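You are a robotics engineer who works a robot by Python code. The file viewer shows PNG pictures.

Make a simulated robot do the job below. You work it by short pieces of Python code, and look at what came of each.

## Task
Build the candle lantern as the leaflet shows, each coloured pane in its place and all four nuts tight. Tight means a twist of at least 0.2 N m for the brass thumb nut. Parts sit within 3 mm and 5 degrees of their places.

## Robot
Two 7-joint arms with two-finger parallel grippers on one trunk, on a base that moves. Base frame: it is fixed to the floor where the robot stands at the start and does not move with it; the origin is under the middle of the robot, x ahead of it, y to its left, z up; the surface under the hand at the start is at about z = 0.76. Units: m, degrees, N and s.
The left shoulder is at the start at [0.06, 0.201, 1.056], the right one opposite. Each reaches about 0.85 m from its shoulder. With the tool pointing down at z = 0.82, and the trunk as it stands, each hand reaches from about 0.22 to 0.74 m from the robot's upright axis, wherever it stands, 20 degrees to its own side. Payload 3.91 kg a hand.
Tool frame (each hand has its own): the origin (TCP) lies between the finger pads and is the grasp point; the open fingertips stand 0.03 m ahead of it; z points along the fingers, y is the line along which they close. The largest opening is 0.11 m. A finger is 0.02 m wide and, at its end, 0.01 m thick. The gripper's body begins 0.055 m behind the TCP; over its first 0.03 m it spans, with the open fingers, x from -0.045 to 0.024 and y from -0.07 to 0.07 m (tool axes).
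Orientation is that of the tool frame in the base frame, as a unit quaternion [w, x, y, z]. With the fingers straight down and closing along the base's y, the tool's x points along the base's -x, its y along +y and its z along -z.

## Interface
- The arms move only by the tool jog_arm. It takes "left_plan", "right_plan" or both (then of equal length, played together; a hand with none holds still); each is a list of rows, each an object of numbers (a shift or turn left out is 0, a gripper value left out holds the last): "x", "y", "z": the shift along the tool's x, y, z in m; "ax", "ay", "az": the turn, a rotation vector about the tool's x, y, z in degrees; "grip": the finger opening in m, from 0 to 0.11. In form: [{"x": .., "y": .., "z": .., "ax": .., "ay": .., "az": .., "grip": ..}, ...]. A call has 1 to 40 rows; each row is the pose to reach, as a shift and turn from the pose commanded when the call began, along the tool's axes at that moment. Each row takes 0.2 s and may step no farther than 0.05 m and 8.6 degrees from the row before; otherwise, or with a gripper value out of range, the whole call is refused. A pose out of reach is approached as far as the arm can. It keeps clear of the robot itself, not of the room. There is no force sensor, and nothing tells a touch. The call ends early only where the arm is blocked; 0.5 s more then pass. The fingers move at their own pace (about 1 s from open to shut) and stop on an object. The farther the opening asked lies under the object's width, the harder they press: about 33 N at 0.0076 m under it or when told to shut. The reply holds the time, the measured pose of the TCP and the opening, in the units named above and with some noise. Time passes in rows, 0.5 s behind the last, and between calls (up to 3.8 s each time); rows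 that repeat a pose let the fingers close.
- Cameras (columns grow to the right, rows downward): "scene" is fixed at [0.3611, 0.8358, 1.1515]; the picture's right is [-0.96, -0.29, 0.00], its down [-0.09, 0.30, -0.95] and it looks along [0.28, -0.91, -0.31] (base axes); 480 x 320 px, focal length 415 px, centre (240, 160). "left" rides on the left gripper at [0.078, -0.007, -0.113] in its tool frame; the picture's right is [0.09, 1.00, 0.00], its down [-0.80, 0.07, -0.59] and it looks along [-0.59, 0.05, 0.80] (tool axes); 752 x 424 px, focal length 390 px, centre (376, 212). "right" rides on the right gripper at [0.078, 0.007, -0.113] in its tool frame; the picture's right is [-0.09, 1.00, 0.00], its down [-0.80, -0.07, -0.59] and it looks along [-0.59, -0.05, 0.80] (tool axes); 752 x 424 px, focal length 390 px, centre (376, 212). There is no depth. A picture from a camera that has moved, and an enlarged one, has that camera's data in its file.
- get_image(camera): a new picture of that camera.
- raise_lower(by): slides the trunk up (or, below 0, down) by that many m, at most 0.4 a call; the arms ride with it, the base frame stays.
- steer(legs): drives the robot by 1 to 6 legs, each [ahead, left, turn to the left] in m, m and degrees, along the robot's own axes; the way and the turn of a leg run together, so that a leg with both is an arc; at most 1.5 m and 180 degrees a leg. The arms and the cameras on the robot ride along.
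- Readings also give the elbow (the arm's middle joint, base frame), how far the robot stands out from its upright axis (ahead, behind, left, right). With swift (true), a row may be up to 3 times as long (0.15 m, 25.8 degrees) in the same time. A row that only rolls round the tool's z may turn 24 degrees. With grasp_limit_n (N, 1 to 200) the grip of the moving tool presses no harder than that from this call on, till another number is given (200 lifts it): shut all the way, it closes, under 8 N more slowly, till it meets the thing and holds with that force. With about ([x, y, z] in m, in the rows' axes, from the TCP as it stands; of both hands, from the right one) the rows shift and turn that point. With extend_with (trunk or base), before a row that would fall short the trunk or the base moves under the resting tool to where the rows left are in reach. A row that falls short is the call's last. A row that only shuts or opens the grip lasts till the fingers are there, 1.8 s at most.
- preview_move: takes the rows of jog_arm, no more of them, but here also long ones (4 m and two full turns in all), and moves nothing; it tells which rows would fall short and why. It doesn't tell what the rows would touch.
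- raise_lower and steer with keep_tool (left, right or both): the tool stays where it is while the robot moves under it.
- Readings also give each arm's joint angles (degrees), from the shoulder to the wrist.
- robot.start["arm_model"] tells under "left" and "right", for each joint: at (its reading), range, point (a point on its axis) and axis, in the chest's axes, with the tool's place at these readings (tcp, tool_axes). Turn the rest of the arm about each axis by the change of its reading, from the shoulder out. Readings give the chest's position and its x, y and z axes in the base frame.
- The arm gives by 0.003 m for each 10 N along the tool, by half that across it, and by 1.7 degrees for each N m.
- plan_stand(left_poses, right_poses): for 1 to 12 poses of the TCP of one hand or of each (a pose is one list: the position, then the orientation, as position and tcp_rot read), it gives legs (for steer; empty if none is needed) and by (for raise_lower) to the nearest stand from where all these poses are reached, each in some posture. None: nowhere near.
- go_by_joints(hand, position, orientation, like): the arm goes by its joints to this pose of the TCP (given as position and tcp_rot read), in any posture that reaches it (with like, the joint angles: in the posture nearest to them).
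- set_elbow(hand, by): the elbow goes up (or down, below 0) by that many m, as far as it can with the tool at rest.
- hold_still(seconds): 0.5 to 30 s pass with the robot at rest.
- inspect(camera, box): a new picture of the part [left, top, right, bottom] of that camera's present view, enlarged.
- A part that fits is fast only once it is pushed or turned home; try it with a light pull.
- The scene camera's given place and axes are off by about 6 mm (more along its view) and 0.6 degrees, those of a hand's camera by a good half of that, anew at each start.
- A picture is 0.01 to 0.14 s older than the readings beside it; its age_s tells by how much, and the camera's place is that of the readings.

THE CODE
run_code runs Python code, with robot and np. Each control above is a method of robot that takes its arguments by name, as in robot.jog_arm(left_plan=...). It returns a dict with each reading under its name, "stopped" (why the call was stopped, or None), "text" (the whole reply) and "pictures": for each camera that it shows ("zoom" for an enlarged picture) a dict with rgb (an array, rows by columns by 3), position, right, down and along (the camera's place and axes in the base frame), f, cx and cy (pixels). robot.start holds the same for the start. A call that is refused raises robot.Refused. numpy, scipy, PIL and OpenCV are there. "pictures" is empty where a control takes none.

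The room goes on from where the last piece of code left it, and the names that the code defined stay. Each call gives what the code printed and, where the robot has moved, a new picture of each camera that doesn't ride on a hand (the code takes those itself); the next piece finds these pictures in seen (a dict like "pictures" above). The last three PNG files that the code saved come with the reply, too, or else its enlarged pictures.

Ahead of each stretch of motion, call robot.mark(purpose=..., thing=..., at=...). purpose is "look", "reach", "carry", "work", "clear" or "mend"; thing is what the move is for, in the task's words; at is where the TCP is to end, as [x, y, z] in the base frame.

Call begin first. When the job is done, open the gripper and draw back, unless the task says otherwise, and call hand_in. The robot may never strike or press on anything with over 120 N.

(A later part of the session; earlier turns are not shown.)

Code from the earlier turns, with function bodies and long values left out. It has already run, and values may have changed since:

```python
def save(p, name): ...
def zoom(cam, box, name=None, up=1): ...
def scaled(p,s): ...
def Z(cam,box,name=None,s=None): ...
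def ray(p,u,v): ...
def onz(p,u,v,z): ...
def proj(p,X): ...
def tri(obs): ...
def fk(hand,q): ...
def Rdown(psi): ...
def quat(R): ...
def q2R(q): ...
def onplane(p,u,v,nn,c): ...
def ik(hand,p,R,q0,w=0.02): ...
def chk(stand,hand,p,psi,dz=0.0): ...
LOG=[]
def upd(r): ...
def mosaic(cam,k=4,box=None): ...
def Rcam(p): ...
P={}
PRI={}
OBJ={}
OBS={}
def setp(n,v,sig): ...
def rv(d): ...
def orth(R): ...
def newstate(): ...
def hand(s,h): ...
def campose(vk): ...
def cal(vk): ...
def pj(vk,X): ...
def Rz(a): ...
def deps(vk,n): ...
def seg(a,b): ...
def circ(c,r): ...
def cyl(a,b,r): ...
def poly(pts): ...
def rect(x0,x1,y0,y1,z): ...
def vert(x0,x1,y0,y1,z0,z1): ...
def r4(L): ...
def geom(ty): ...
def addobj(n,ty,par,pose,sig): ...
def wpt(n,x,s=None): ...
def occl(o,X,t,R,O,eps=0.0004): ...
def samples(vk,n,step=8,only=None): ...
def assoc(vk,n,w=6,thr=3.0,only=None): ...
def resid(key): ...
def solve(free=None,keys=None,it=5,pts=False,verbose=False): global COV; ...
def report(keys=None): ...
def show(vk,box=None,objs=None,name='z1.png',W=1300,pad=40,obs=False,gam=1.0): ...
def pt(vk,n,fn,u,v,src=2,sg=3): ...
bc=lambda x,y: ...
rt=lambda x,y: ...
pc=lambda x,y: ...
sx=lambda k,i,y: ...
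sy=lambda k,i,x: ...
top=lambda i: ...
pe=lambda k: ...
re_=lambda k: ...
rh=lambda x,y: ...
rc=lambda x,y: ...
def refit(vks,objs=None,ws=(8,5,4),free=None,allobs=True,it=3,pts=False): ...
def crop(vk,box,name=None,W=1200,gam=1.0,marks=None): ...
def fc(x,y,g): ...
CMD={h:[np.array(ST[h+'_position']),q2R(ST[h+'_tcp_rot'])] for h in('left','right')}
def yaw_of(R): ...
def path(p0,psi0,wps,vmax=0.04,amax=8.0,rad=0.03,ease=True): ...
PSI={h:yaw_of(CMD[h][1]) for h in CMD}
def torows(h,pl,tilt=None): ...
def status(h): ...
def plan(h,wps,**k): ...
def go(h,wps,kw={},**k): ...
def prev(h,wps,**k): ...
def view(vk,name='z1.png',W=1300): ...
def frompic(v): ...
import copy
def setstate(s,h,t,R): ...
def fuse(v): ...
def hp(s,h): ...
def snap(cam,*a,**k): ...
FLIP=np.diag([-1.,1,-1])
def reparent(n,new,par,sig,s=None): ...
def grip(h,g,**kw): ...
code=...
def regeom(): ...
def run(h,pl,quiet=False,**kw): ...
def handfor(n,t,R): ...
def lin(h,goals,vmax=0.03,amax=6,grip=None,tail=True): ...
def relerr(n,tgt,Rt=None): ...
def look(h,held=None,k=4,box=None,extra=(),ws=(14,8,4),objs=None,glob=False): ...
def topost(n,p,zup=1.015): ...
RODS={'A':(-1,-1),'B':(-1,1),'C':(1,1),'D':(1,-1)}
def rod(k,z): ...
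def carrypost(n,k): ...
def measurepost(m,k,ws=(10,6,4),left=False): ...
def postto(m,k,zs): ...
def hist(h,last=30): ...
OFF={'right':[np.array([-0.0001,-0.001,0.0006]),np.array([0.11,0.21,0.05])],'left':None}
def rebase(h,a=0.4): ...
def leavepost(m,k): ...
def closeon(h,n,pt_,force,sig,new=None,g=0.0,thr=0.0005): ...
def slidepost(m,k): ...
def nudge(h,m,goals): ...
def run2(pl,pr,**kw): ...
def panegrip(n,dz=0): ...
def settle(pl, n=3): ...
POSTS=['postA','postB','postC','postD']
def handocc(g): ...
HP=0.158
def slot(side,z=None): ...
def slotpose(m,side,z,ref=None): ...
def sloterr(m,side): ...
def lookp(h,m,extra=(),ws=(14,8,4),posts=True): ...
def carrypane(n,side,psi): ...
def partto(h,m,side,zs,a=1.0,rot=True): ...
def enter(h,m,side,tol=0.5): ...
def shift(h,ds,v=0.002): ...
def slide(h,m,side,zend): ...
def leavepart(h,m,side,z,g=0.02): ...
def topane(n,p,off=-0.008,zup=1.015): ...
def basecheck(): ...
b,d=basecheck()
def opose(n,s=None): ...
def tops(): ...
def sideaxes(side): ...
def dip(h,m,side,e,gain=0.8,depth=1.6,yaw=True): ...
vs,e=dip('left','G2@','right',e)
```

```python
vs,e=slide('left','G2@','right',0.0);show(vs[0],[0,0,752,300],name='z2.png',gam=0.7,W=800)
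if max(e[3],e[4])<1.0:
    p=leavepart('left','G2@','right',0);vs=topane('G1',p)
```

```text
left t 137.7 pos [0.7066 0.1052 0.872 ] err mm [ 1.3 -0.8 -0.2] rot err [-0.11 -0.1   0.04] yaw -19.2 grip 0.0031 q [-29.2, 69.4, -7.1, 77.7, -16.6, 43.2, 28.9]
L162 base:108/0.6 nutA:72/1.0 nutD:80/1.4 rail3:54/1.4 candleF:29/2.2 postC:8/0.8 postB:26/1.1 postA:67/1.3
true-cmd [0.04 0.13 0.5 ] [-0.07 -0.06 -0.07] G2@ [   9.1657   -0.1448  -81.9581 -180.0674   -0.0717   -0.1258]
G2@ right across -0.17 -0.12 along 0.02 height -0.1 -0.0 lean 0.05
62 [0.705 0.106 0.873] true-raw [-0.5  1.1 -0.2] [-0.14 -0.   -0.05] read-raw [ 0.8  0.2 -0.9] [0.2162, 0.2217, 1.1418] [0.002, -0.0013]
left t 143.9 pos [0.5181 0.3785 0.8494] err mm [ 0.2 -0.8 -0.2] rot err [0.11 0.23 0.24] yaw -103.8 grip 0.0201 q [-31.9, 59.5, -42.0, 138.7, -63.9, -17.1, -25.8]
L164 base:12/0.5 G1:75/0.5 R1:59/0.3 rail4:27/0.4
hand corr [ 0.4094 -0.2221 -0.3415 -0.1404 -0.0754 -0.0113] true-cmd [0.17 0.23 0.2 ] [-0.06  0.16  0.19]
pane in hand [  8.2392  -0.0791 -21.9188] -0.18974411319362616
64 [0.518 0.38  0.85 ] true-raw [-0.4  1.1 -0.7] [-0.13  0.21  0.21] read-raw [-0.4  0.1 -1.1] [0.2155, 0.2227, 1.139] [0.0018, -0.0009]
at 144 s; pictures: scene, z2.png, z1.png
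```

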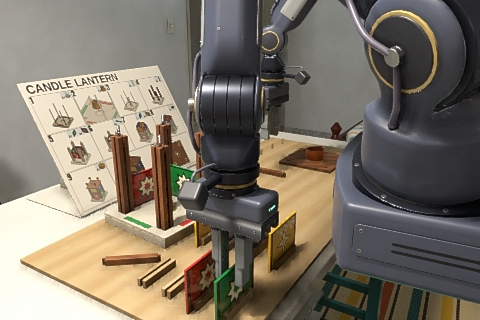

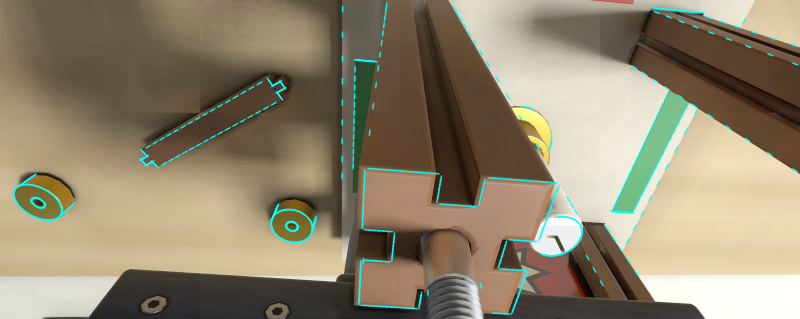

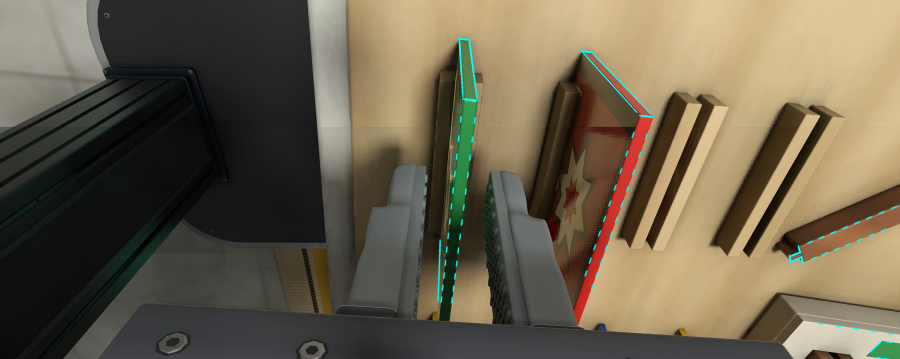

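```python
def dropview(vk):
    for k in list(OBS):
        if k[0]==vk: del OBS[k]
for vk in('L155','L162'): dropview(vk)
_slide=slide
def slide(h,m,side,zend):
    vs,e=_slide(h,m,side,zend);dropview(vs[0]);return vs,e
OFF['left']=[np.array([-0.0004,0.001,-0.0007]),np.array([-0.08,0.06,0.0])]
vs=carrypane('G1','left',-19.25);tops();e=sloterr('G1@','left')
show(vs[0],[0,0,752,300],name='z1.png',gam=0.7);show(vs[1],None,['G1@'],name='z2.png',W=800,pad=60)
```

```text
left t 145.6 pos [0.5179 0.3782 0.8494] err mm [-0.2 -1.3 -0.4] rot err [ 0.35 -0.11  0.09] yaw -103.9 grip 0.003 q [-32.6, 60.0, -42.3, 138.9, -63.0, -17.5, -26.2]
left t 150.9 pos [0.7419 0.2082 1.0292] err mm [-0.5 -1.6 -0.5] rot err [ 0.29  0.08 -0.42] yaw -19.5 grip 0.003 q [-19.9, 45.7, -1.4, 82.5, -20.9, 60.2, 20.2]
L166 base:84/0.3 nutA:49/0.9 nutD:55/1.1 rail3:33/1.1 rail4:9/0.4 cupF:50/1.1 candleF:54/0.5 postD:79/0.2 postC:8/0.9 postB:42/0.5 postA:24/0.4 R2F:28/0.3 G2F:30/0.7 G1@:48/0.3
S166 base:36/0.6 postD:21/0.2 postC:32/0.2 postB:32/0.3 G1@:62/0.4
true-cmd [-1.46 -1.24 -0.45] [ 0.28 -0.04 -0.4 ] G1@ [  7.9814  -0.1379 -82.4333 179.8844  -0.0673   0.0121]
G1@ left across -1.35 -1.88 along -1.26 height 156.0 156.0 lean -0.06
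66 [0.741 0.209 1.029] true-raw [-1.2  0.5 -1.3] [ 0.17  0.07 -0.32] read-raw [-0.2  0.1 -1.4] [0.2159, 0.2226, 1.1393] [0.0022, -0.001]
post tops {'A': [0.36, -0.1, -0.44], 'B': [0.45, -0.11, 0.2], 'C': [-0.12, -0.22, -1.24], 'D': [-0.09, -0.2, 1.18]}
G1@ left across -1.35 -1.88 along -1.26 height 156.0 156.0 lean -0.06
at 151 s; pictures: scene, z1.png, z2.png
```

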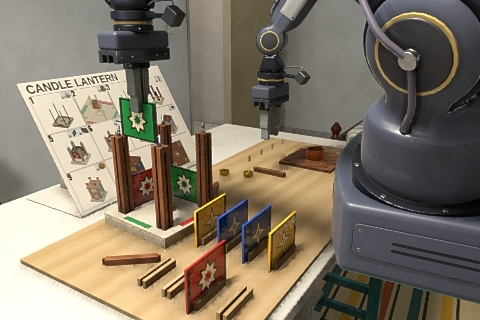

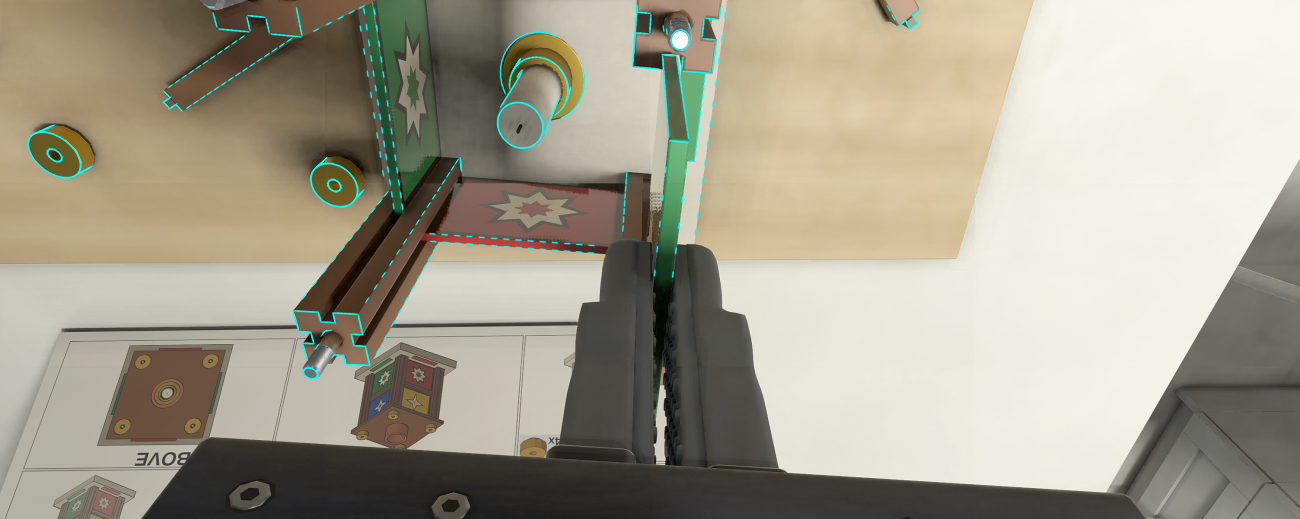

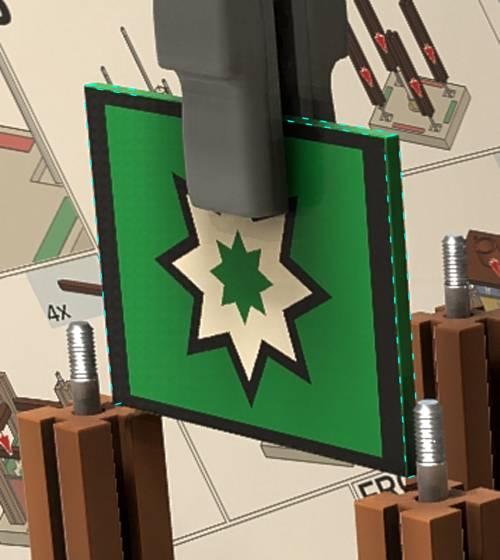

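```python
def approach(h,m,side,a=0.5,z=0.1543):
    partto(h,m,side,[(z,0.0009)],a)
    vs=lookp(h,m,ws=(10,6,4));e=sloterr(m,side);hist(h,1);show(vs[0],[320,0,460,100],name='z1.png',gam=0.7,W=600);return vs,e
vs,e=approach('left','G1@','left')
if max(abs(e[0]),abs(e[1]))<0.9 and abs(e[2])<1.2: vs,e=dip('left','G1@','left',e,gain=0.6)
```

```text
left t 151.8 pos [0.7429 0.2084 1.0269] err mm [ 0.3 -1.3 -0.6] rot err [0.05 0.01 0.23] yaw -18.9 grip 0.003 q [-19.8, 46.0, -1.5, 82.0, -20.8, 60.4, 20.4]
L167 base:84/0.3 nutA:49/0.9 nutD:56/1.1 rail3:34/1.3 rail4:9/0.4 cupF:48/1.1 candleF:54/0.5 postD:80/0.2 postC:8/0.7 postB:41/0.3 postA:16/0.2 R2F:28/0.4 G2F:28/0.8 G1@:48/0.3
true-cmd [ 0.01 -1.07  1.07] [0.1  0.07 0.19] G1@ [  7.9324  -0.1237 -82.4292 179.9223  -0.0768   0.0471]
G1@ left across -1.05 -0.68 along 0.16 height 155.5 155.3 lean -0.06
67 [0.743 0.209 1.029] true-raw [-0.8 -0.3  0.1] [0.15 0.14 0.04] read-raw [-0.5 -0.6 -1.6] [0.2159, 0.2226, 1.1393] [0.0022, -0.001]
at 152 s; pictures: scene, z1.png
```

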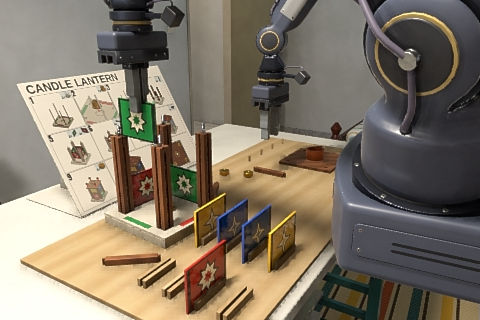

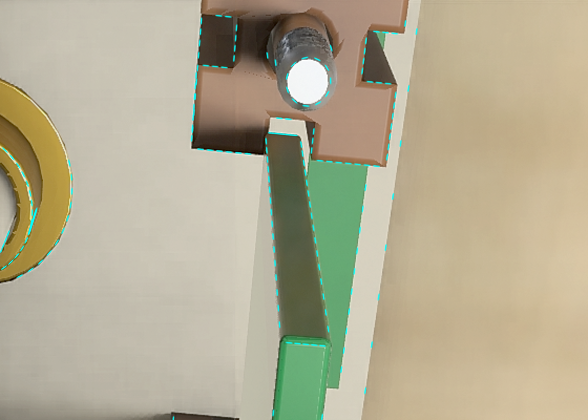

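```python
def dip(h,m,side,e,a=0.3,depth=1.6):
    hgt=(e[3]+e[4])/2
    zs=[(0.1541,0.0015)]*(hgt>154.6)+[(0.1536,0.0015),(0.153-depth/1000,0.0012)]
    partto(h,m,side,zs,a)
    vs=lookp(h,m,ws=(10,6,4));e=sloterr(m,side);hist(h,1);show(vs[0],[320,0,460,100],name='z1.png',gam=0.7,W=600);return vs,e
OFF['left']=[np.array([-0.0005,0.0008,-0.0005]),np.array([0.05,0.08,0.0])]
vs,e=dip('left','G1@','left',e)
```

```text
Traceback (most recent call last):
  File "code71", line 8, in <module>
    vs,e=dip('left','G1@','left',e)
         ~~~^^^^^^^^^^^^^^^^^^^^^^^
  File "code71", line 4, in dip
    zs=[(0.1541,0.0015)]*(hgt>154.6)+[(0.1536,0.0015),(0.153-depth/1000,0.0012)]
       ~~~~~~~~~~~~~~~~~^^~~~~~~~~~~
TypeError: can't multiply sequence by non-int of type 'numpy.bool'
at 152 s; pictures: none, as the robot has not moved
```

```python
def dip(h,m,side,e,a=0.3,depth=1.6):
    hgt=(e[3]+e[4])/2
    zs=[(0.1541,0.0015)]*int(hgt>154.6)+[(0.1536,0.0015),(0.153-depth/1000,0.0012)]
    partto(h,m,side,zs,a)
    vs=lookp(h,m,ws=(10,6,4));e=sloterr(m,side);hist(h,1);show(vs[0],[320,0,460,100],name='z1.png',gam=0.7,W=600);return vs,e
vs,e=dip('left','G1@','left',e)
```

```text
left t 152.8 pos [0.7417 0.2084 1.0242] err mm [-0.9 -1.3 -0.4] rot err [0.06 0.05 0.27] yaw -18.9 grip 0.003 q [-19.7, 46.2, -1.6, 82.4, -20.9, 59.7, 20.5]
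L168 base:84/0.3 nutA:50/0.9 nutD:56/1.1 rail3:33/1.1 rail4:9/0.5 cupF:50/1.1 candleF:53/0.5 postD:80/0.2 postC:8/0.3 postB:41/0.4 postA:20/0.4 R2F:28/0.3 G2F:30/0.8 G1@:45/0.2
true-cmd [-0.31 -0.47 -0.4 ] [0.1  0.09 0.2 ] G1@ [  7.9275  -0.1168 -82.4166 179.9413  -0.0827   0.048 ]
G1@ left across -0.59 -0.23 along -0.32 height 151.1 150.9 lean -0.06
68 [0.742 0.209 1.024] true-raw [-0.9 -0.  -0.7] [0.18 0.19 0.21] read-raw [-1.5 -0.8 -0.7] [0.2159, 0.2226, 1.1393] [0.0022, -0.001]
at 153 s; pictures: scene, z1.png
```

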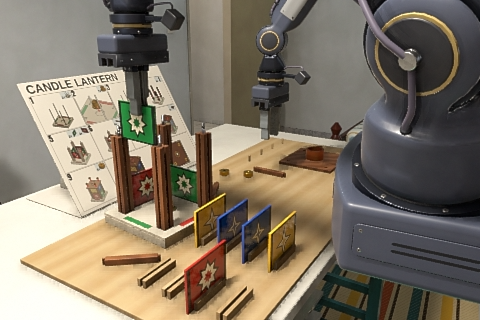

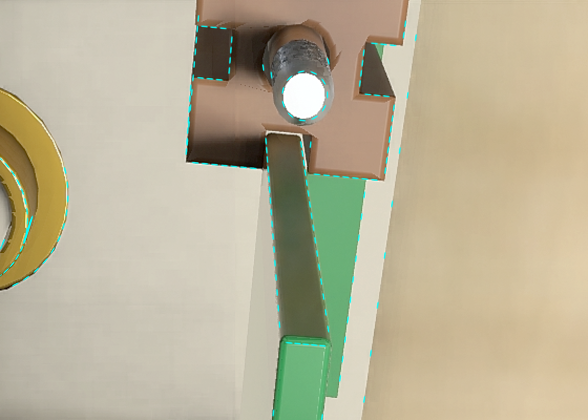

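```python
vs,e=slide('left','G1@','left',0.0)
if max(e[3],e[4])<1.0:
    p=leavepart('left','G1@','left',0);vs=topane('R1',p)
else: show(vs[0],[0,0,752,300],name='z2.png',gam=0.7,W=800)
```

```text
left t 155.9 pos [0.7422 0.2101 0.8733] err mm [-0.4  0.4  0.7] rot err [ 0.03 -0.06 -0.1 ] yaw -19.2 grip 0.003 q [-15.9, 62.5, -4.9, 83.9, -23.8, 40.8, 22.2]
L169 base:35/0.6 nutD:12/2.7 rail3:1/0.5 rail4:29/0.3 cupF:62/3.1 candleF:59/0.9 postD:6/1.1 postB:75/1.7 postA:11/0.9 G2F:24/0.3
true-cmd [-0.56  0.07  0.88] [-0.01 -0.08 -0.2 ] G1@ [  7.9275  -0.1168 -82.4165 179.9413  -0.0827   0.048 ]
G1@ left across 0.03 -0.23 along -0.47 height 0.2 0.3 lean -0.01
69 [0.742 0.21  0.873] true-raw [-1.6  0.8  0.3] [ 0.1   0.06 -0.09] read-raw [-1.4  1.1  0.1] [0.216, 0.2226, 1.1394] [0.0022, -0.0011]
left t 162.1 pos [0.5647 0.3684 0.8488] err mm [ 0.3  0.8 -0.8] rot err [ 0.07 -0.09  0.  ] yaw -104.1 grip 0.0202 q [-11.1, 49.3, -18.4, 130.0, -75.6, 6.3, -20.7]
L171 base:11/1.5 R1:75/0.7 rail4:44/0.2
hand corr [ 0.6911 -0.5417 -1.3037 -0.0882 -0.0393  0.0127] true-cmd [ 0.73  0.89 -0.46] [-0.06 -0.16 -0.02]
pane in hand [  9.0484  -0.5389 -21.2454] 0.01938207976962758
71 [0.565 0.368 0.849] true-raw [-0.7  1.3 -0.3] [ 0.05 -0.02  0.09] read-raw [-1.1  1.3 -0.6] [0.216, 0.2223, 1.1413] [0.0019, -0.0007]
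at 162 s; pictures: scene, z1.png
```

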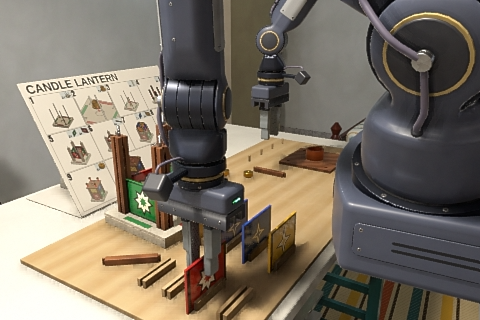

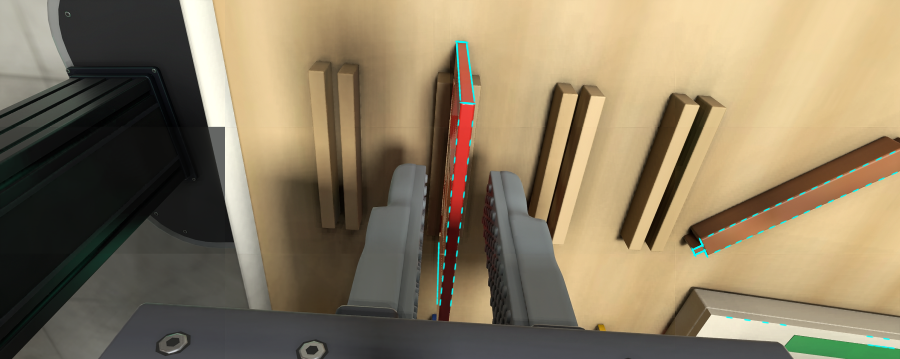

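```python
OFF['left']=[np.array([-0.0007,0.0008,-0.0005]),np.array([0.05,0.08,0.0])]
vs=carrypane('R1','near',-109.25);tops()
show(vs[0],[0,0,752,300],name='z1.png',gam=0.7);show(vs[1],None,['R1@'],name='z2.png',W=800,pad=60)
```

```text
left t 163.8 pos [0.5641 0.3668 0.8492] err mm [-0.5 -1.5  0.2] rot err [0.06 0.1  0.07] yaw -104.1 grip 0.0029 q [-10.8, 49.2, -18.0, 130.1, -75.5, 6.7, -20.9]
left t 168.7 pos [0.6816 0.1805 1.0282] err mm [-1.7 -1.1 -0.8] rot err [-0.02  0.14 -0.08] yaw -109.4 grip 0.0029 q [-12.8, 44.0, 18.1, 92.2, -35.4, 60.6, -51.4]
L173 base:109/0.4 Y1:47/0.3 B1:47/0.3 B2:47/0.2 Y2:44/0.3 nutD:40/0.9 cupF:51/1.4 candleF:54/0.7 postD:79/0.3 postC:69/0.3 postB:36/0.4 postA:11/0.4 R2F:30/0.3 G2F:22/0.0 G1F:3/0.3 R1@:46/0.5
S173 base:23/0.4 postD:17/0.2 postB:34/0.2 postA:30/0.3 R1@:66/0.4
true-cmd [-0.75 -0.4  -1.  ] [ 0.1   0.23 -0.07] R1@ [   8.4792    0.1441  -81.6904 -179.7631   -0.0367    0.3244]
R1@ near across 0.55 0.64 along -0.09 height 155.2 155.9 lean -0.16
73 [0.683 0.181 1.028] true-raw [-1.2  0.5 -1.7] [ 0.15  0.27 -0.03] read-raw [-2.1 -0.2 -1.5] [0.2162, 0.222, 1.1413] [0.0021, -0.001]
post tops {'A': [0.37, -0.17, -0.45], 'B': [0.22, 0.14, 0.61], 'C': [-0.15, 0.02, -1.69], 'D': [-0.1, -0.18, 1.28]}
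at 169 s; pictures: scene, z1.png, z2.png
```

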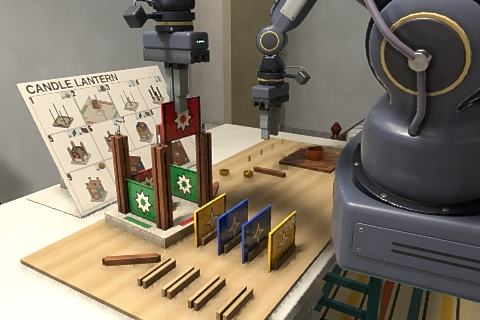

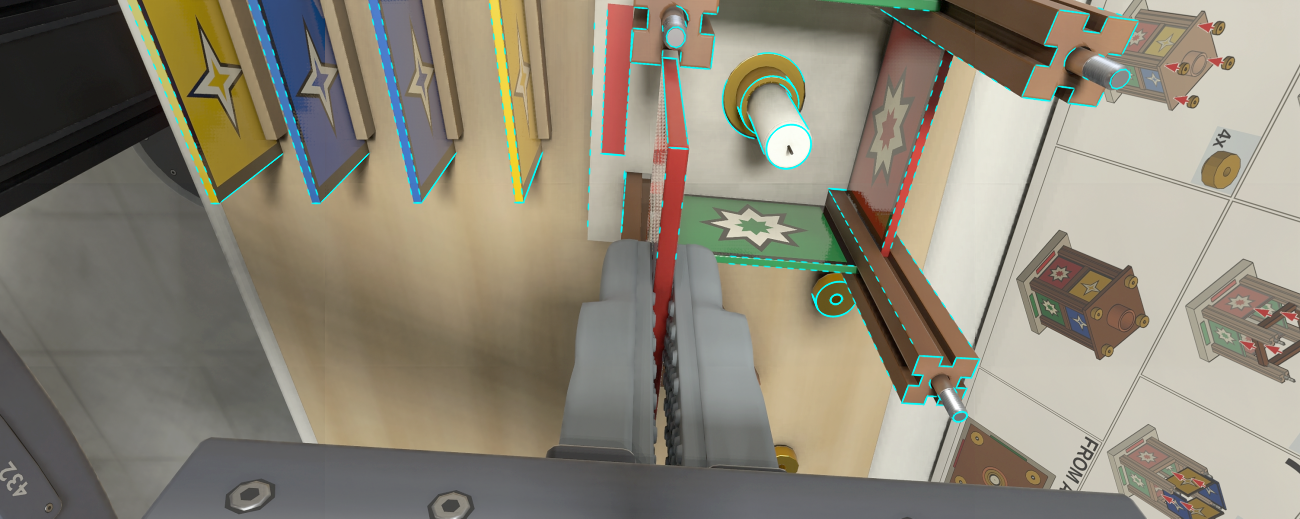

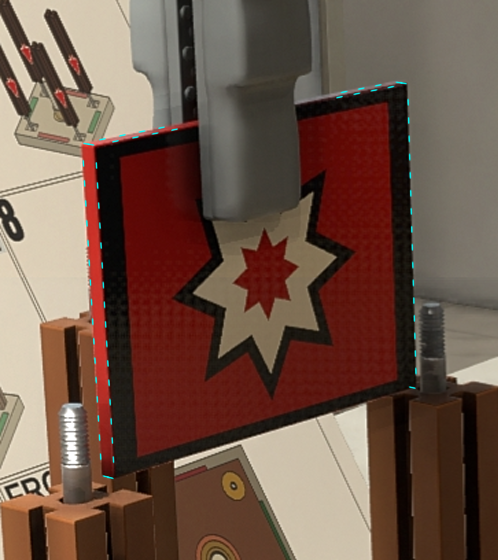

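```python
e=sloterr('R1@','near');vs,e=dip('left','R1@','near',e,a=0.4)
```

```text
R1@ near across 0.55 0.64 along -0.09 height 155.2 155.9 lean -0.16
left t 170.4 pos [0.6832 0.1819 1.0234] err mm [ 0.1  0.2 -0.4] rot err [ 0.07 -0.11  0.13] yaw -109.3 grip 0.0029 q [-12.4, 44.2, 18.0, 92.6, -35.5, 59.6, -51.5]
L174 base:108/0.4 Y1:47/0.3 B1:47/0.3 B2:47/0.2 Y2:47/0.2 nutD:40/0.9 cupF:50/1.4 candleF:44/0.6 postD:78/0.3 postC:72/0.4 postB:38/0.4 postA:9/0.7 R2F:30/0.3 G2F:22/0.1 G1F:5/0.1 R1@:43/0.5
true-cmd [0.42 0.49 0.1 ] [ 0.01 -0.09  0.09] R1@ [   8.4489    0.1385  -81.6868 -179.778    -0.0325    0.4063]
R1@ near across -0.42 -0.31 along 0.70 height 151.4 151.6 lean 0.09
74 [0.684 0.182 1.024] true-raw [-0.5  1.2 -0.9] [0.1  0.07 0.08] read-raw [-0.8  0.9 -1.4] [0.2162, 0.222, 1.1413] [0.0021, -0.001]
at 170 s; pictures: scene, z1.png
```

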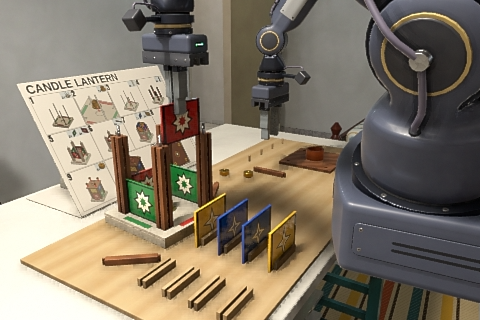

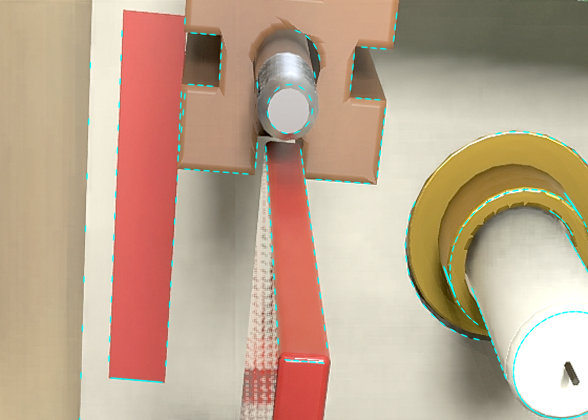

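```python
def torail(h,n,ps,wps):
    t=opose(n)[0];g=t+[0,0,0.0332];robot.mark(purpose='reach',thing='rail',at=list(g))
    pl=plan(h,wps+[(g+[0,0,0.014],ps)],rad=0.025,vmax=0.04)+[(g+[0,0,dz],ps,None) for dz in(0.008,0.004,0.0015,0)]
    return pl
def atrail(h,n):
    vs=look(h,ws=(30,16,8,4));s=newstate();print('rail in hand',(hand(s,h)[1]@FLIP).T@(wpt(n,[0,0,0.0])-hand(s,h)[0])*1000,(P[n][3]-yaw_of(hand(s,h)[1])+90)%180-90);hist(h,1)
    show(vs[0],[0,0,752,300],name='z1.png',W=900);return vs
vs,e=slide('left','R1@','near',0.0)
if max(e[3],e[4])<1.0:
    p=leavepart('left','R1@','near',0,g=0.028);t=opose('rail4')[0];ps=P['rail4'][3]-180
    pl=torail('left','rail4',ps,[([*p[:2],1.015],PSI['left']),([*t[:2],1.015],ps)])
    r=robot.preview_move(left_plan=torows('left',pl));print(r['text'])
    if 'every row is in reach' in r['text']: run('left',pl);vs=atrail('left','rail4')
else: show(vs[0],[0,0,752,300],name='z2.png',gam=0.7,W=800)
```

```text
left t 173.5 pos [0.6829 0.1815 0.8728] err mm [-0.1 -0.4  1. ] rot err [ 0.21 -0.24  0.16] yaw -109.3 grip 0.0029 q [-11.7, 61.3, 9.4, 93.6, -44.7, 40.6, -45.4]
L175 base:52/1.1 Y1:3/0.3 B1:28/0.5 B2:84/1.3 Y2:84/1.1 candleF:17/2.5 postD:2/0.6 postC:21/1.3 postB:29/1.5 R2F:24/0.3 G1F:26/0.6
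true-cmd [0.05 0.55 0.73] [ 0.15 -0.48  0.17] R1@ [   8.4488    0.1385  -81.6874 -179.7781   -0.0327    0.4069]
R1@ near across -0.38 -0.18 along 0.98 height -0.2 0.3 lean 0.40
75 [0.683 0.182 0.873] true-raw [-0.7  1.7  0. ] [ 0.23 -0.4   0.21] read-raw [-0.8  0.8  0.3] [0.2163, 0.2219, 1.1413] [0.0021, -0.0011]
every row is in reach
left t 178.7 pos [0.7129 0.3164 0.8011] err mm [-0.9  0.6  0. ] rot err [-0.14  0.09 -0.03] yaw -155.4 grip 0.0281 q [10.6, 63.7, 11.4, 95.2, -60.1, 35.3, -97.8]
L177 base:59/0.7 rail4:65/1.5
hand corr [ 1.1029 -0.7243  0.3583  0.0565  0.051   0.0127] true-cmd [0.14 0.37 0.5 ] [-0.03  0.16 -0.03]
rail in hand [  0.1866   0.3035 -33.7023] 0.027577511759545814
77 [0.714 0.316 0.802] true-raw [-0.8  1.7 -0. ] [0.04 0.24 0.01] read-raw [-1.9  1.9 -0.5] [0.2164, 0.2223, 1.1408] [0.0023, -0.0007]
at 179 s; pictures: scene, z1.png
```

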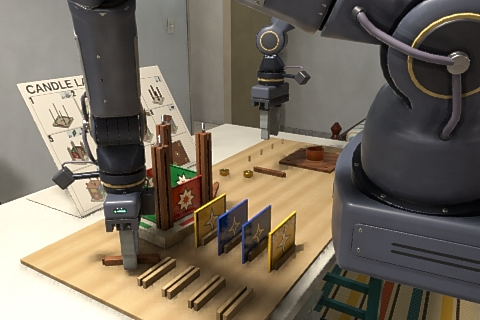

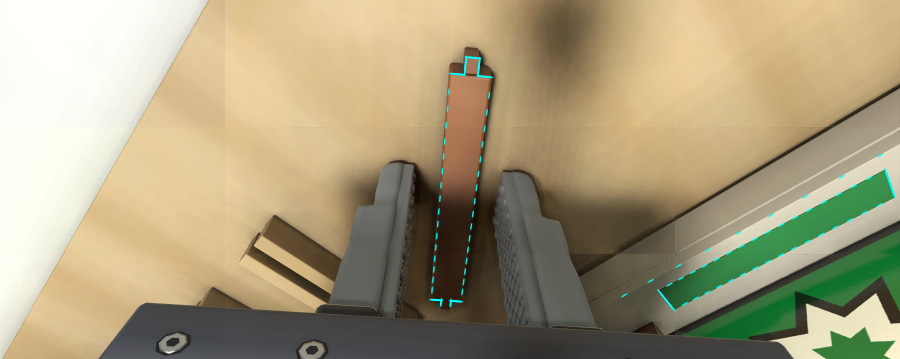

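```python
show(vs[0],[360,30,430,80],['rail4'],'z1.png',W=1000,gam=0.7);print(P['sh_rail'],P['sh_pane'])
b=snap('scene',6,objs=['rail4']);show(b,None,['rail4'],'z2.png',W=1000,gam=0.7)
```

```text
[0.0423 0.0057 0.0116 0.047  0.0019] [0.0468 0.0019 0.0697]
at 179 s; pictures: z1.png, z2.png
```

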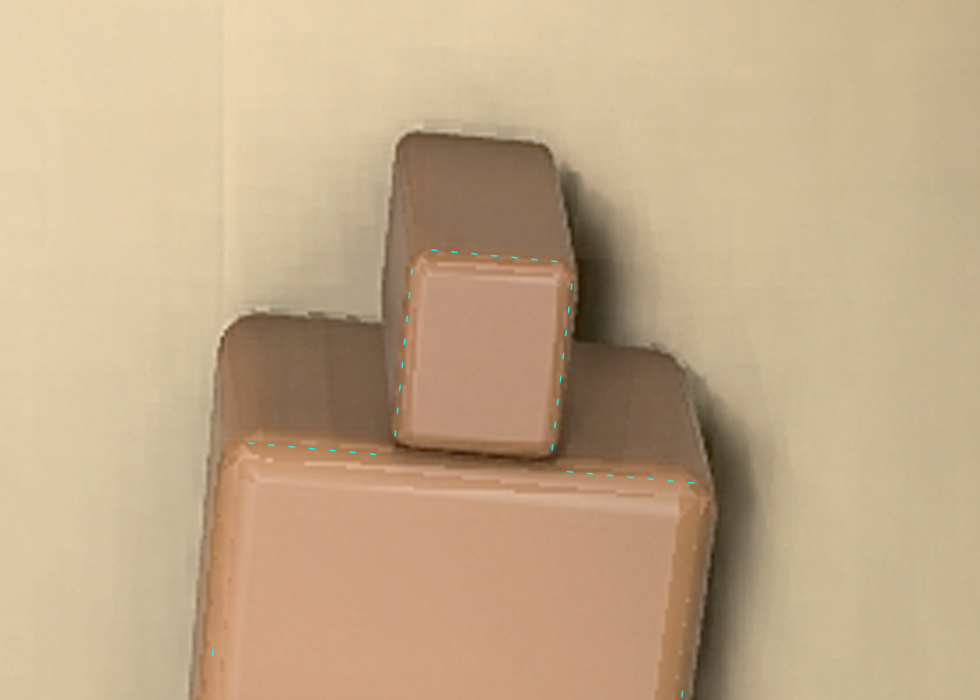

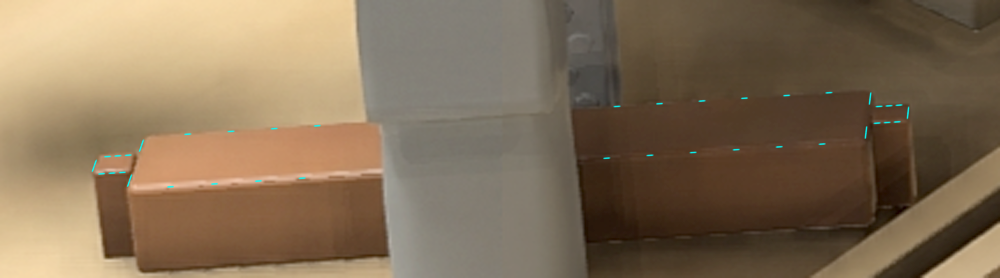

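```python
code=code.replace("        O=[('b',(0,0,H/2),(l,w,H/2)),","        L+=[seg((-l,y,0.0002),(l,y,0.0002)) for y in(-w,w)]+vert(-lt,lt,-wt,wt,0,H)+[seg((k*lt,-wt,0.0001),(k*lt,wt,0.0001)) for k in(-1,1)]\n        O=[('b',(0,0,H/2),(l,w,H/2)),");regeom()
def closeon(h,n,pt_,force,sig,new=None,g=0.0,thr=0.0005,zt=None,a=0.4):
    s=newstate();th,Rh=hand(s,h);dy=Rh[:,1]@(wpt(n,pt_)-th)
    rebase(h,a);t,R=CMD[h];y=R[:,1];d=y*(y@(wpt(n,pt_)-t));m=new or n+'@'
    reparent(n,m,h,sig,s);P[m][1]-=dy;PRI[m][0][1]-=dy
    if zt is not None:
        d[2]=zt-t[2];P[m][2]-=zt-th[2];PRI[m][0][2]-=zt-th[2]
    if np.linalg.norm(d)>thr: run(h,lin(h,[(t+d,R)],grip=g)*4,grasp_limit_n=force)
    else: grip(h,g,grasp_limit_n=force)
def carryrail(h,n,side,psi,via=()):
    closeon(h,n,[0,0,0.006],25,[0.001,0.0004,0.001,0.5,0.5,1],zt=P['zb'][0]+0.0322);m=n+'@';p=CMD[h][0]
    t,R=handfor(m,*slotpose(m,side,0.1565,ref=psi+P[m][3]));ps=psi+(yaw_of(R)-psi+180)%360-180
    robot.mark(purpose='carry',thing='rail',at=list(t-[0,0,0.0865]))
    hi=t[2]+0.035;d=(t-p)[:2];L=np.linalg.norm(d);k=max(0,(L-0.22)/L)
    pl=plan(h,[(p+[0,0,0.08],PSI[h]),(np.r_[p[:2]+d*k,hi],PSI[h]+(ps-PSI[h])*k),(np.r_[t[:2],hi],ps),(t+[0,0,0.012],ps)],rad=0.02,vmax=0.035)
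    pl+=[(t+[0,0,dz],ps,None,R@Rdown(ps).T) for dz in(0.008,0.005,0.003,0.0015,0.0006,0)]
    run(h,pl)
    vs=lookp(h,m,['scene'],ws=(24,12,6,4));e=sloterr(m,side);hist(h,1);tops()
    show(vs[0],[0,0,752,300],name='z1.png',gam=0.7,W=1100);show(vs[1],None,[m],name='z2.png',W=800,pad=60);return vs,e
vs,e=carryrail('left','rail4','far',-109.25)
```

```text
left t 179.7 pos [0.7137 0.3161 0.799 ] err mm [-0.2  0.3 -1.1] rot err [ 0.08 -0.29  0.01] yaw -155.4 grip 0.0111 q [10.1, 63.8, 10.9, 95.3, -60.7, 34.7, -96.9]
left t 184.0 pos [0.7833 0.1386 0.9783] err mm [-0.2  1.2 -1.2] rot err [ 0.07  0.01 -0.19] yaw -109.4 grip 0.0112 q [-13.0, 63.2, 16.6, 63.8, -36.6, 67.0, -60.1]
L179 base:53/0.4 B1:9/0.2 B2:39/0.3 Y2:39/0.3 rail3:27/0.6 cupF:65/0.9 candleF:49/0.9 postD:6/0.6 postC:42/0.4 postB:24/0.3 postA:67/0.4 G2F:22/0.2 R1F:26/3.0 rail4@:79/0.9
S179 base:36/0.4 postD:26/0.4 postC:35/0.4 rail4@:51/0.4
true-cmd [ 0.41  0.43 -0.16] [ 0.02 -0.   -0.08] rail4@ [   0.4586   -0.0422  -32.2439 -179.8288   -0.8506   -0.1896]
rail4@ far across -0.25 -0.19 along 0.28 height 156.6 156.0 lean -0.89
79 [0.784 0.138 0.979] true-raw [ 0.1  1.4 -0.8] [ 0.07  0.14 -0.08] read-raw [-0.5  2.2 -1.8] [0.2164, 0.2221, 1.1394] [0.0024, -0.0012]
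post tops {'A': [0.31, -0.36, -1.0], 'B': [0.18, 0.08, 0.7], 'C': [-0.21, 0.03, -1.78], 'D': [-0.1, -0.17, 1.31]}
at 184 s; pictures: scene, z1.png, z2.png
```

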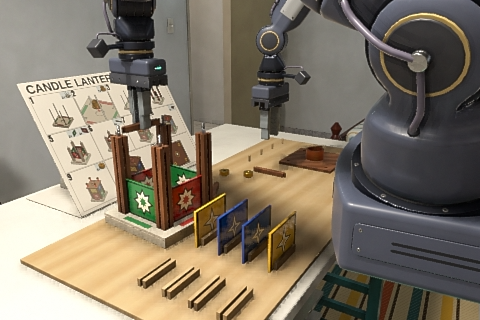

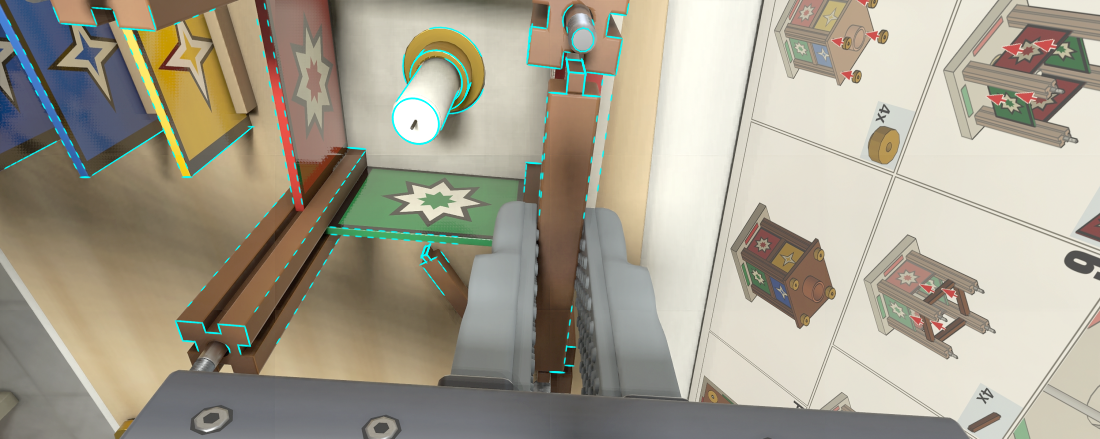

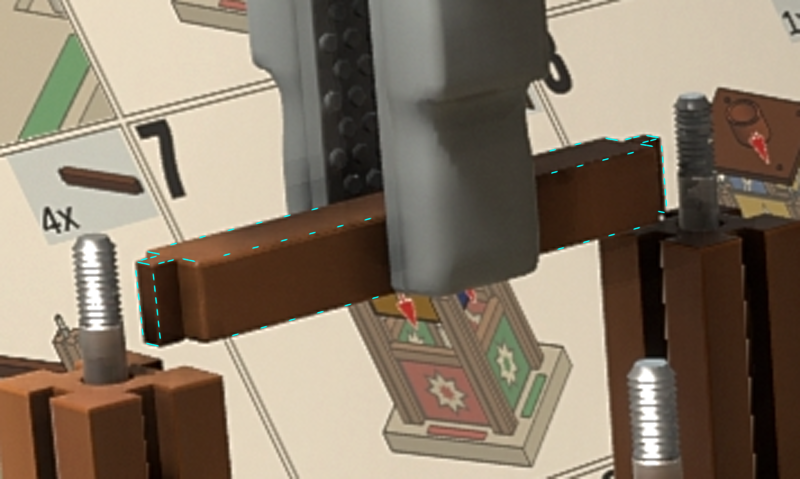

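```python
def fixroll(m,vs):
    PRI[m][0][4]=0;PRI[m][1][4]=0.03;P[m][4]=0
    for w in(5,4):
        for vk in vs: assoc(vk,m,w)
        solve(free=[m],keys=[(vk,m) for vk in vs])
    print(m,P[m]*[1e3,1e3,1e3,1,1,1])
fixroll('rail4@',vs)
refit(vs[:1],['R1F'],free=['R1F'],allobs=False);print(P['R1F'])
OFF['left']=[np.array([-0.0005,0.0011,-0.0005]),np.array([0.07,0.08,0.03])]
e=sloterr('rail4@','far');vs,e=dip('left','rail4@','far',e,a=0.4)
```

```text
rail4@ [   0.4507    0.0644  -32.2598 -179.7184   -0.004    -0.1508]
[-0.0548 -0.     -0.0003 89.8295 -0.062   0.1415]
rail4@ far across -0.45 -0.21 along 0.28 height 156.5 156.0 lean -0.05
left t 185.5 pos [0.7827 0.1371 0.9734] err mm [-0.8 -0.4 -1. ] rot err [-0.21  0.15  0.04] yaw -109.4 grip 0.0112 q [-12.9, 63.4, 16.4, 64.3, -36.7, 66.3, -59.9]
L180 base:57/0.3 B1:8/0.4 B2:37/0.5 Y2:40/0.2 rail3:26/0.5 cupF:67/1.0 candleF:53/1.2 postD:5/0.5 postC:38/0.6 postB:27/0.3 postA:57/0.4 G2F:21/0.2 R1F:30/0.4 rail4@:70/1.3
true-cmd [-0.75  0.68 -0.02] [-0.26  0.13  0.18] rail4@ [   0.452     0.0939  -32.2406 -179.7132   -0.0074   -0.1275]
rail4@ far across 0.77 1.11 along 0.24 height 151.6 151.2 lean -0.04
80 [0.783 0.138 0.974] true-raw [-1.   1.9 -0.6] [-0.19  0.23  0.17] read-raw [-1.   0.8 -1.7] [0.2164, 0.2221, 1.1394] [0.0023, -0.0012]
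at 186 s; pictures: scene, z1.png
```

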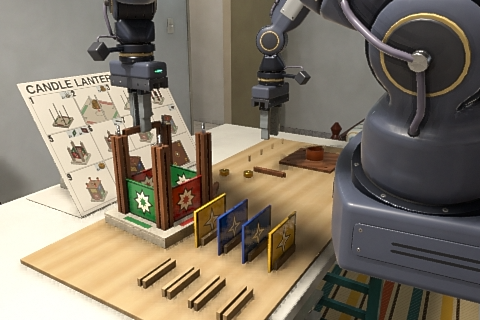

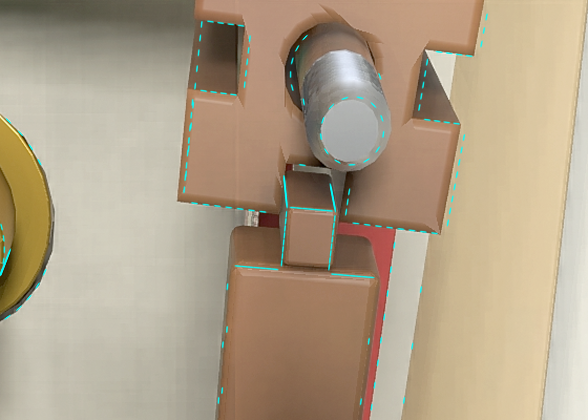

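```python
def sidecheck(h,m,side,vs,img=True):
    b=snap('scene',6,objs=[m],pad=10);keep=P[m].copy();pri=copy.deepcopy(PRI[m]);PRI[m][0][:]=keep;PRI[m][1][5]=3
    for w in(10,6,4):
        for vk in(vs[0],b): assoc(vk,m,w)
        solve(free=[m],keys=[(vs[0],m),(b,m)])
    d=(P[m]-keep)*[1e3,1e3,1e3,1,1,1];print('in-hand change',d.round(2));e=sloterr(m,side);PRI[m]=pri
    if img: show(b,None,[m],name='z2.png',W=800,pad=60)
    return e,d
e,d=sidecheck('left','rail4@','far',vs)
```

```text
in-hand change [ 0.01  0.05  0.01 -0.01 -0.   -0.01]
rail4@ far across 0.72 1.05 along 0.23 height 151.6 151.2 lean -0.04
at 186 s; pictures: z2.png
```

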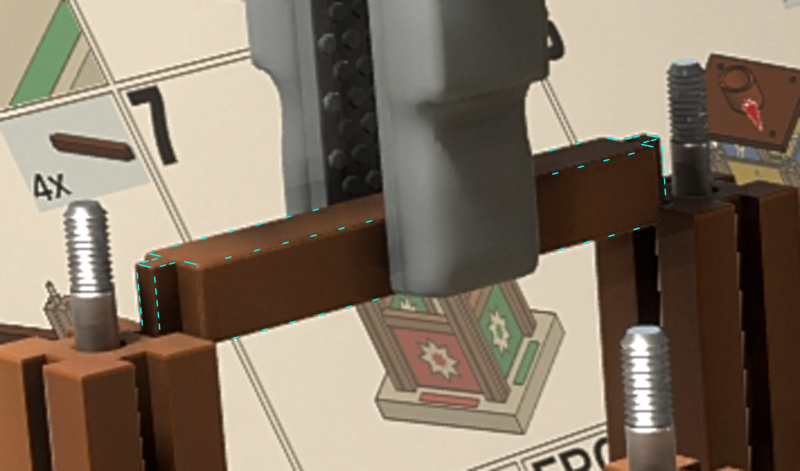

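```python
def slide(h,m,side,zend):
    partto(h,m,side,[(0.142,0.006),(zend+0.012,0.014),(zend+0.003,0.005),(zend-0.0006,0.002)],0.4)
    vs=lookp(h,m,ws=(12,6,4),posts=False);dropview(vs[0]);e=sloterr(m,side);hist(h,1);return vs,e
vs,e=slide('left','rail4@','far',0.070);show(vs[0],[0,0,752,300],name='z2.png',gam=0.7,W=800)
if max(e[3],e[4])<71.0:
    p=leavepart('left','rail4@','far',0.07,g=0.024)
    rebase('right',0.4)
    pl=plan('left',[([*p[:2],1.04],PSI['left']),([0.63,0.41,1.18],-104)],rad=0.03,vmax=0.04)
    pr=torail('right','rail1',P['rail1'][3],[]);pr=[(a,b_,0.028) for a,b_,_ in pr]
    run2(pl,[(CMD['right'][0],PSI['right'],None)]*max(0,len(pl)-len(pr))+pr)
    vs=atrail('right','rail1')
```

```text
left t 188.0 pos [0.7835 0.1367 0.8923] err mm [ 0.  -0.8 -0.1] rot err [ 0.04 -0.38 -0.2 ] yaw -109.7 grip 0.0112 q [-11.6, 71.3, 13.7, 64.1, -39.3, 58.0, -58.9]
L181 base:32/0.5 B2:2/0.3 Y2:26/0.3 cupF:74/1.2 candleF:55/1.2 postC:90/0.6 postB:9/1.1 postA:10/0.5 G1F:10/1.5 R1F:30/0.3 rail4@:8/0.7
true-cmd [-0.02 -0.24  0.49] [ 0.03 -0.37 -0.16] rail4@ [   0.4601    0.1278  -32.2542 -179.7018   -0.007    -0.1446]
rail4@ far across -0.15 -0.48 along -0.15 height 69.7 70.0 lean 0.34
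81 [0.783 0.137 0.893] true-raw [-0.9  1.1 -0.1] [ 0.   -0.23 -0.08] read-raw [-0.9  0.6 -0.7] [0.2163, 0.2221, 1.1394] [0.0023, -0.0012]
left t 192.2 pos [0.6287 0.4094 1.179 ] err mm [-1.3 -0.6 -1. ] rot err [-0.02 -0.16  0.03] yaw -104.0 grip 0.024 q [7.9, 4.2, 16.0, 102.9, -21.8, 76.8, -81.1]
right t 192.2 pos [ 0.5975 -0.1558  0.8009] err mm [ 0.1  0.9 -0.2] rot err [-0.01 -0.11 -0.01] yaw -14.9 grip 0.0286 q [18.0, 54.5, -5.4, 100.7, -40.4, 22.4, 22.4]
R183 nutB:26/0.8 roof:42/0.4 rail1:99/1.3 rail3:5/0.7
hand corr [-0.0399  0.1385 -0.4154 -0.0509  0.039   0.0063] true-cmd [-0.1   0.9   0.17] [-0.08 -0.08  0.04]
rail in hand [  0.2739  -0.809  -33.3742] -0.0378902940726249
83 [ 0.597 -0.156  0.801] true-raw [-0.1 -0.  -0. ] [-0.04  0.01  0.09] read-raw [ 0.   0.  -0.4] [0.2153, 0.2218, 1.1403] [0.0017, -0.0005]
at 192 s; pictures: scene, z2.png, z1.png
```

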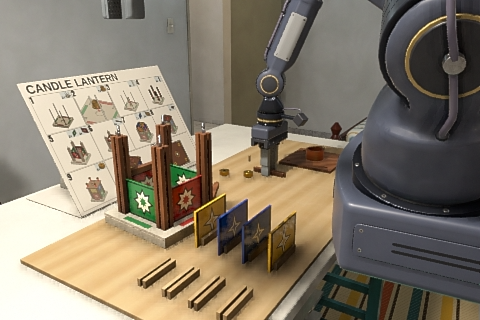

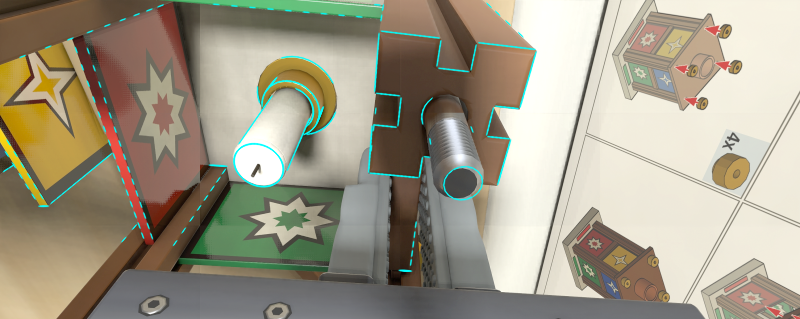

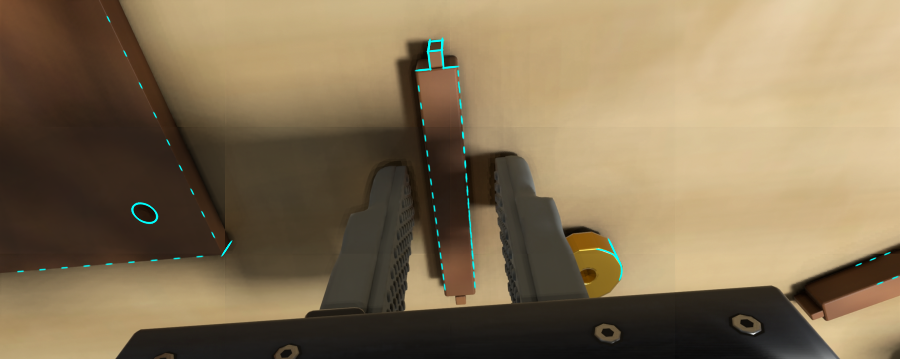

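```python
OFF['right']=[np.array([0.0002,-0.0008,0.0003]),np.array([0.05,0.15,0.1])]
import inspect as _i
def carryrail(h,n,side,psi,pre=None):
    closeon(h,n,[0,0,0.006],25,[0.001,0.0004,0.001,0.3,0.03,1],zt=P['zb'][0]+0.0322);m=n+'@';p=CMD[h][0]
    P[m][4]=0;PRI[m][0][4]=0
    t,R=handfor(m,*slotpose(m,side,0.1565,ref=psi+P[m][3]));ps=psi+(yaw_of(R)-psi+180)%360-180
    robot.mark(purpose='carry',thing='rail',at=list(t-[0,0,0.0865]))
    hi=t[2]+0.035;d=(t-p)[:2];L=np.linalg.norm(d);k=max(0,(L-0.22)/L)
    pl=plan(h,[(p+[0,0,0.08],PSI[h]),(np.r_[p[:2]+d*k,hi],PSI[h]+(ps-PSI[h])*k),(np.r_[t[:2],hi],ps),(t+[0,0,0.012],ps)],rad=0.02,vmax=0.035)
    pl+=[(t+[0,0,dz],ps,None,R@Rdown(ps).T) for dz in(0.008,0.005,0.003,0.0015,0.0006,0)]
    run(h,pl)
    vs=lookp(h,m,['scene'],ws=(24,12,6,4));e=sloterr(m,side);hist(h,1);tops()
    show(vs[0],[0,0,752,300],name='z1.png',gam=0.7,W=1100);show(vs[1],None,[m],name='z2.png',W=800,pad=60);return vs,e
vs,e=carryrail('right','rail1','left',-19.25)
```

```text
right t 193.5 pos [ 0.5988 -0.1561  0.7999] err mm [ 1.4  0.6 -0.2] rot err [-0.08  0.13  0.06] yaw -14.8 grip 0.0109 q [18.1, 54.7, -5.2, 100.4, -40.3, 22.7, 22.1]
right t 199.2 pos [0.7497 0.2076 0.9804] err mm [-0.1  0.1  0.9] rot err [ 0.13 -0.04  0.16] yaw -19.0 grip 0.0109 q [-25.5, 63.3, 7.7, 67.2, -27.5, 62.8, 55.2]
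R185 base:91/0.3 nutA:51/0.6 nutD:59/1.0 rail3:57/0.9 cupF:51/1.7 candleF:58/0.6 postD:55/0.3 postC:5/0.9 postB:32/0.4 postA:75/0.4 G2F:30/0.6 rail4F:29/0.4 rail1@:72/1.2
S185 base:25/0.4 postD:27/0.3 postC:28/0.3 postB:33/0.2 rail1@:43/0.6
true-cmd [-0.72 -0.19  0.72] [ 0.13 -0.06  0.16] rail1@ [  0.6649   0.3818 -31.4476   0.3951   0.0009  -0.1829]
rail1@ left across -0.46 0.75 along -0.36 height 157.7 158.2 lean -0.14
85 [0.749 0.207 0.98 ] true-raw [-1.  -0.5  0.7] [0.14 0.04 0.26] read-raw [-0.3 -0.2  0.9] [0.215, 0.2254, 1.1397] [0.0021, 0.0005]
post tops {'A': [0.3, -0.33, -0.74], 'B': [0.22, 0.12, 0.69], 'C': [0.05, -0.01, -0.37], 'D': [-0.05, -0.07, 1.92]}
at 199 s; pictures: scene, z1.png, z2.png
```

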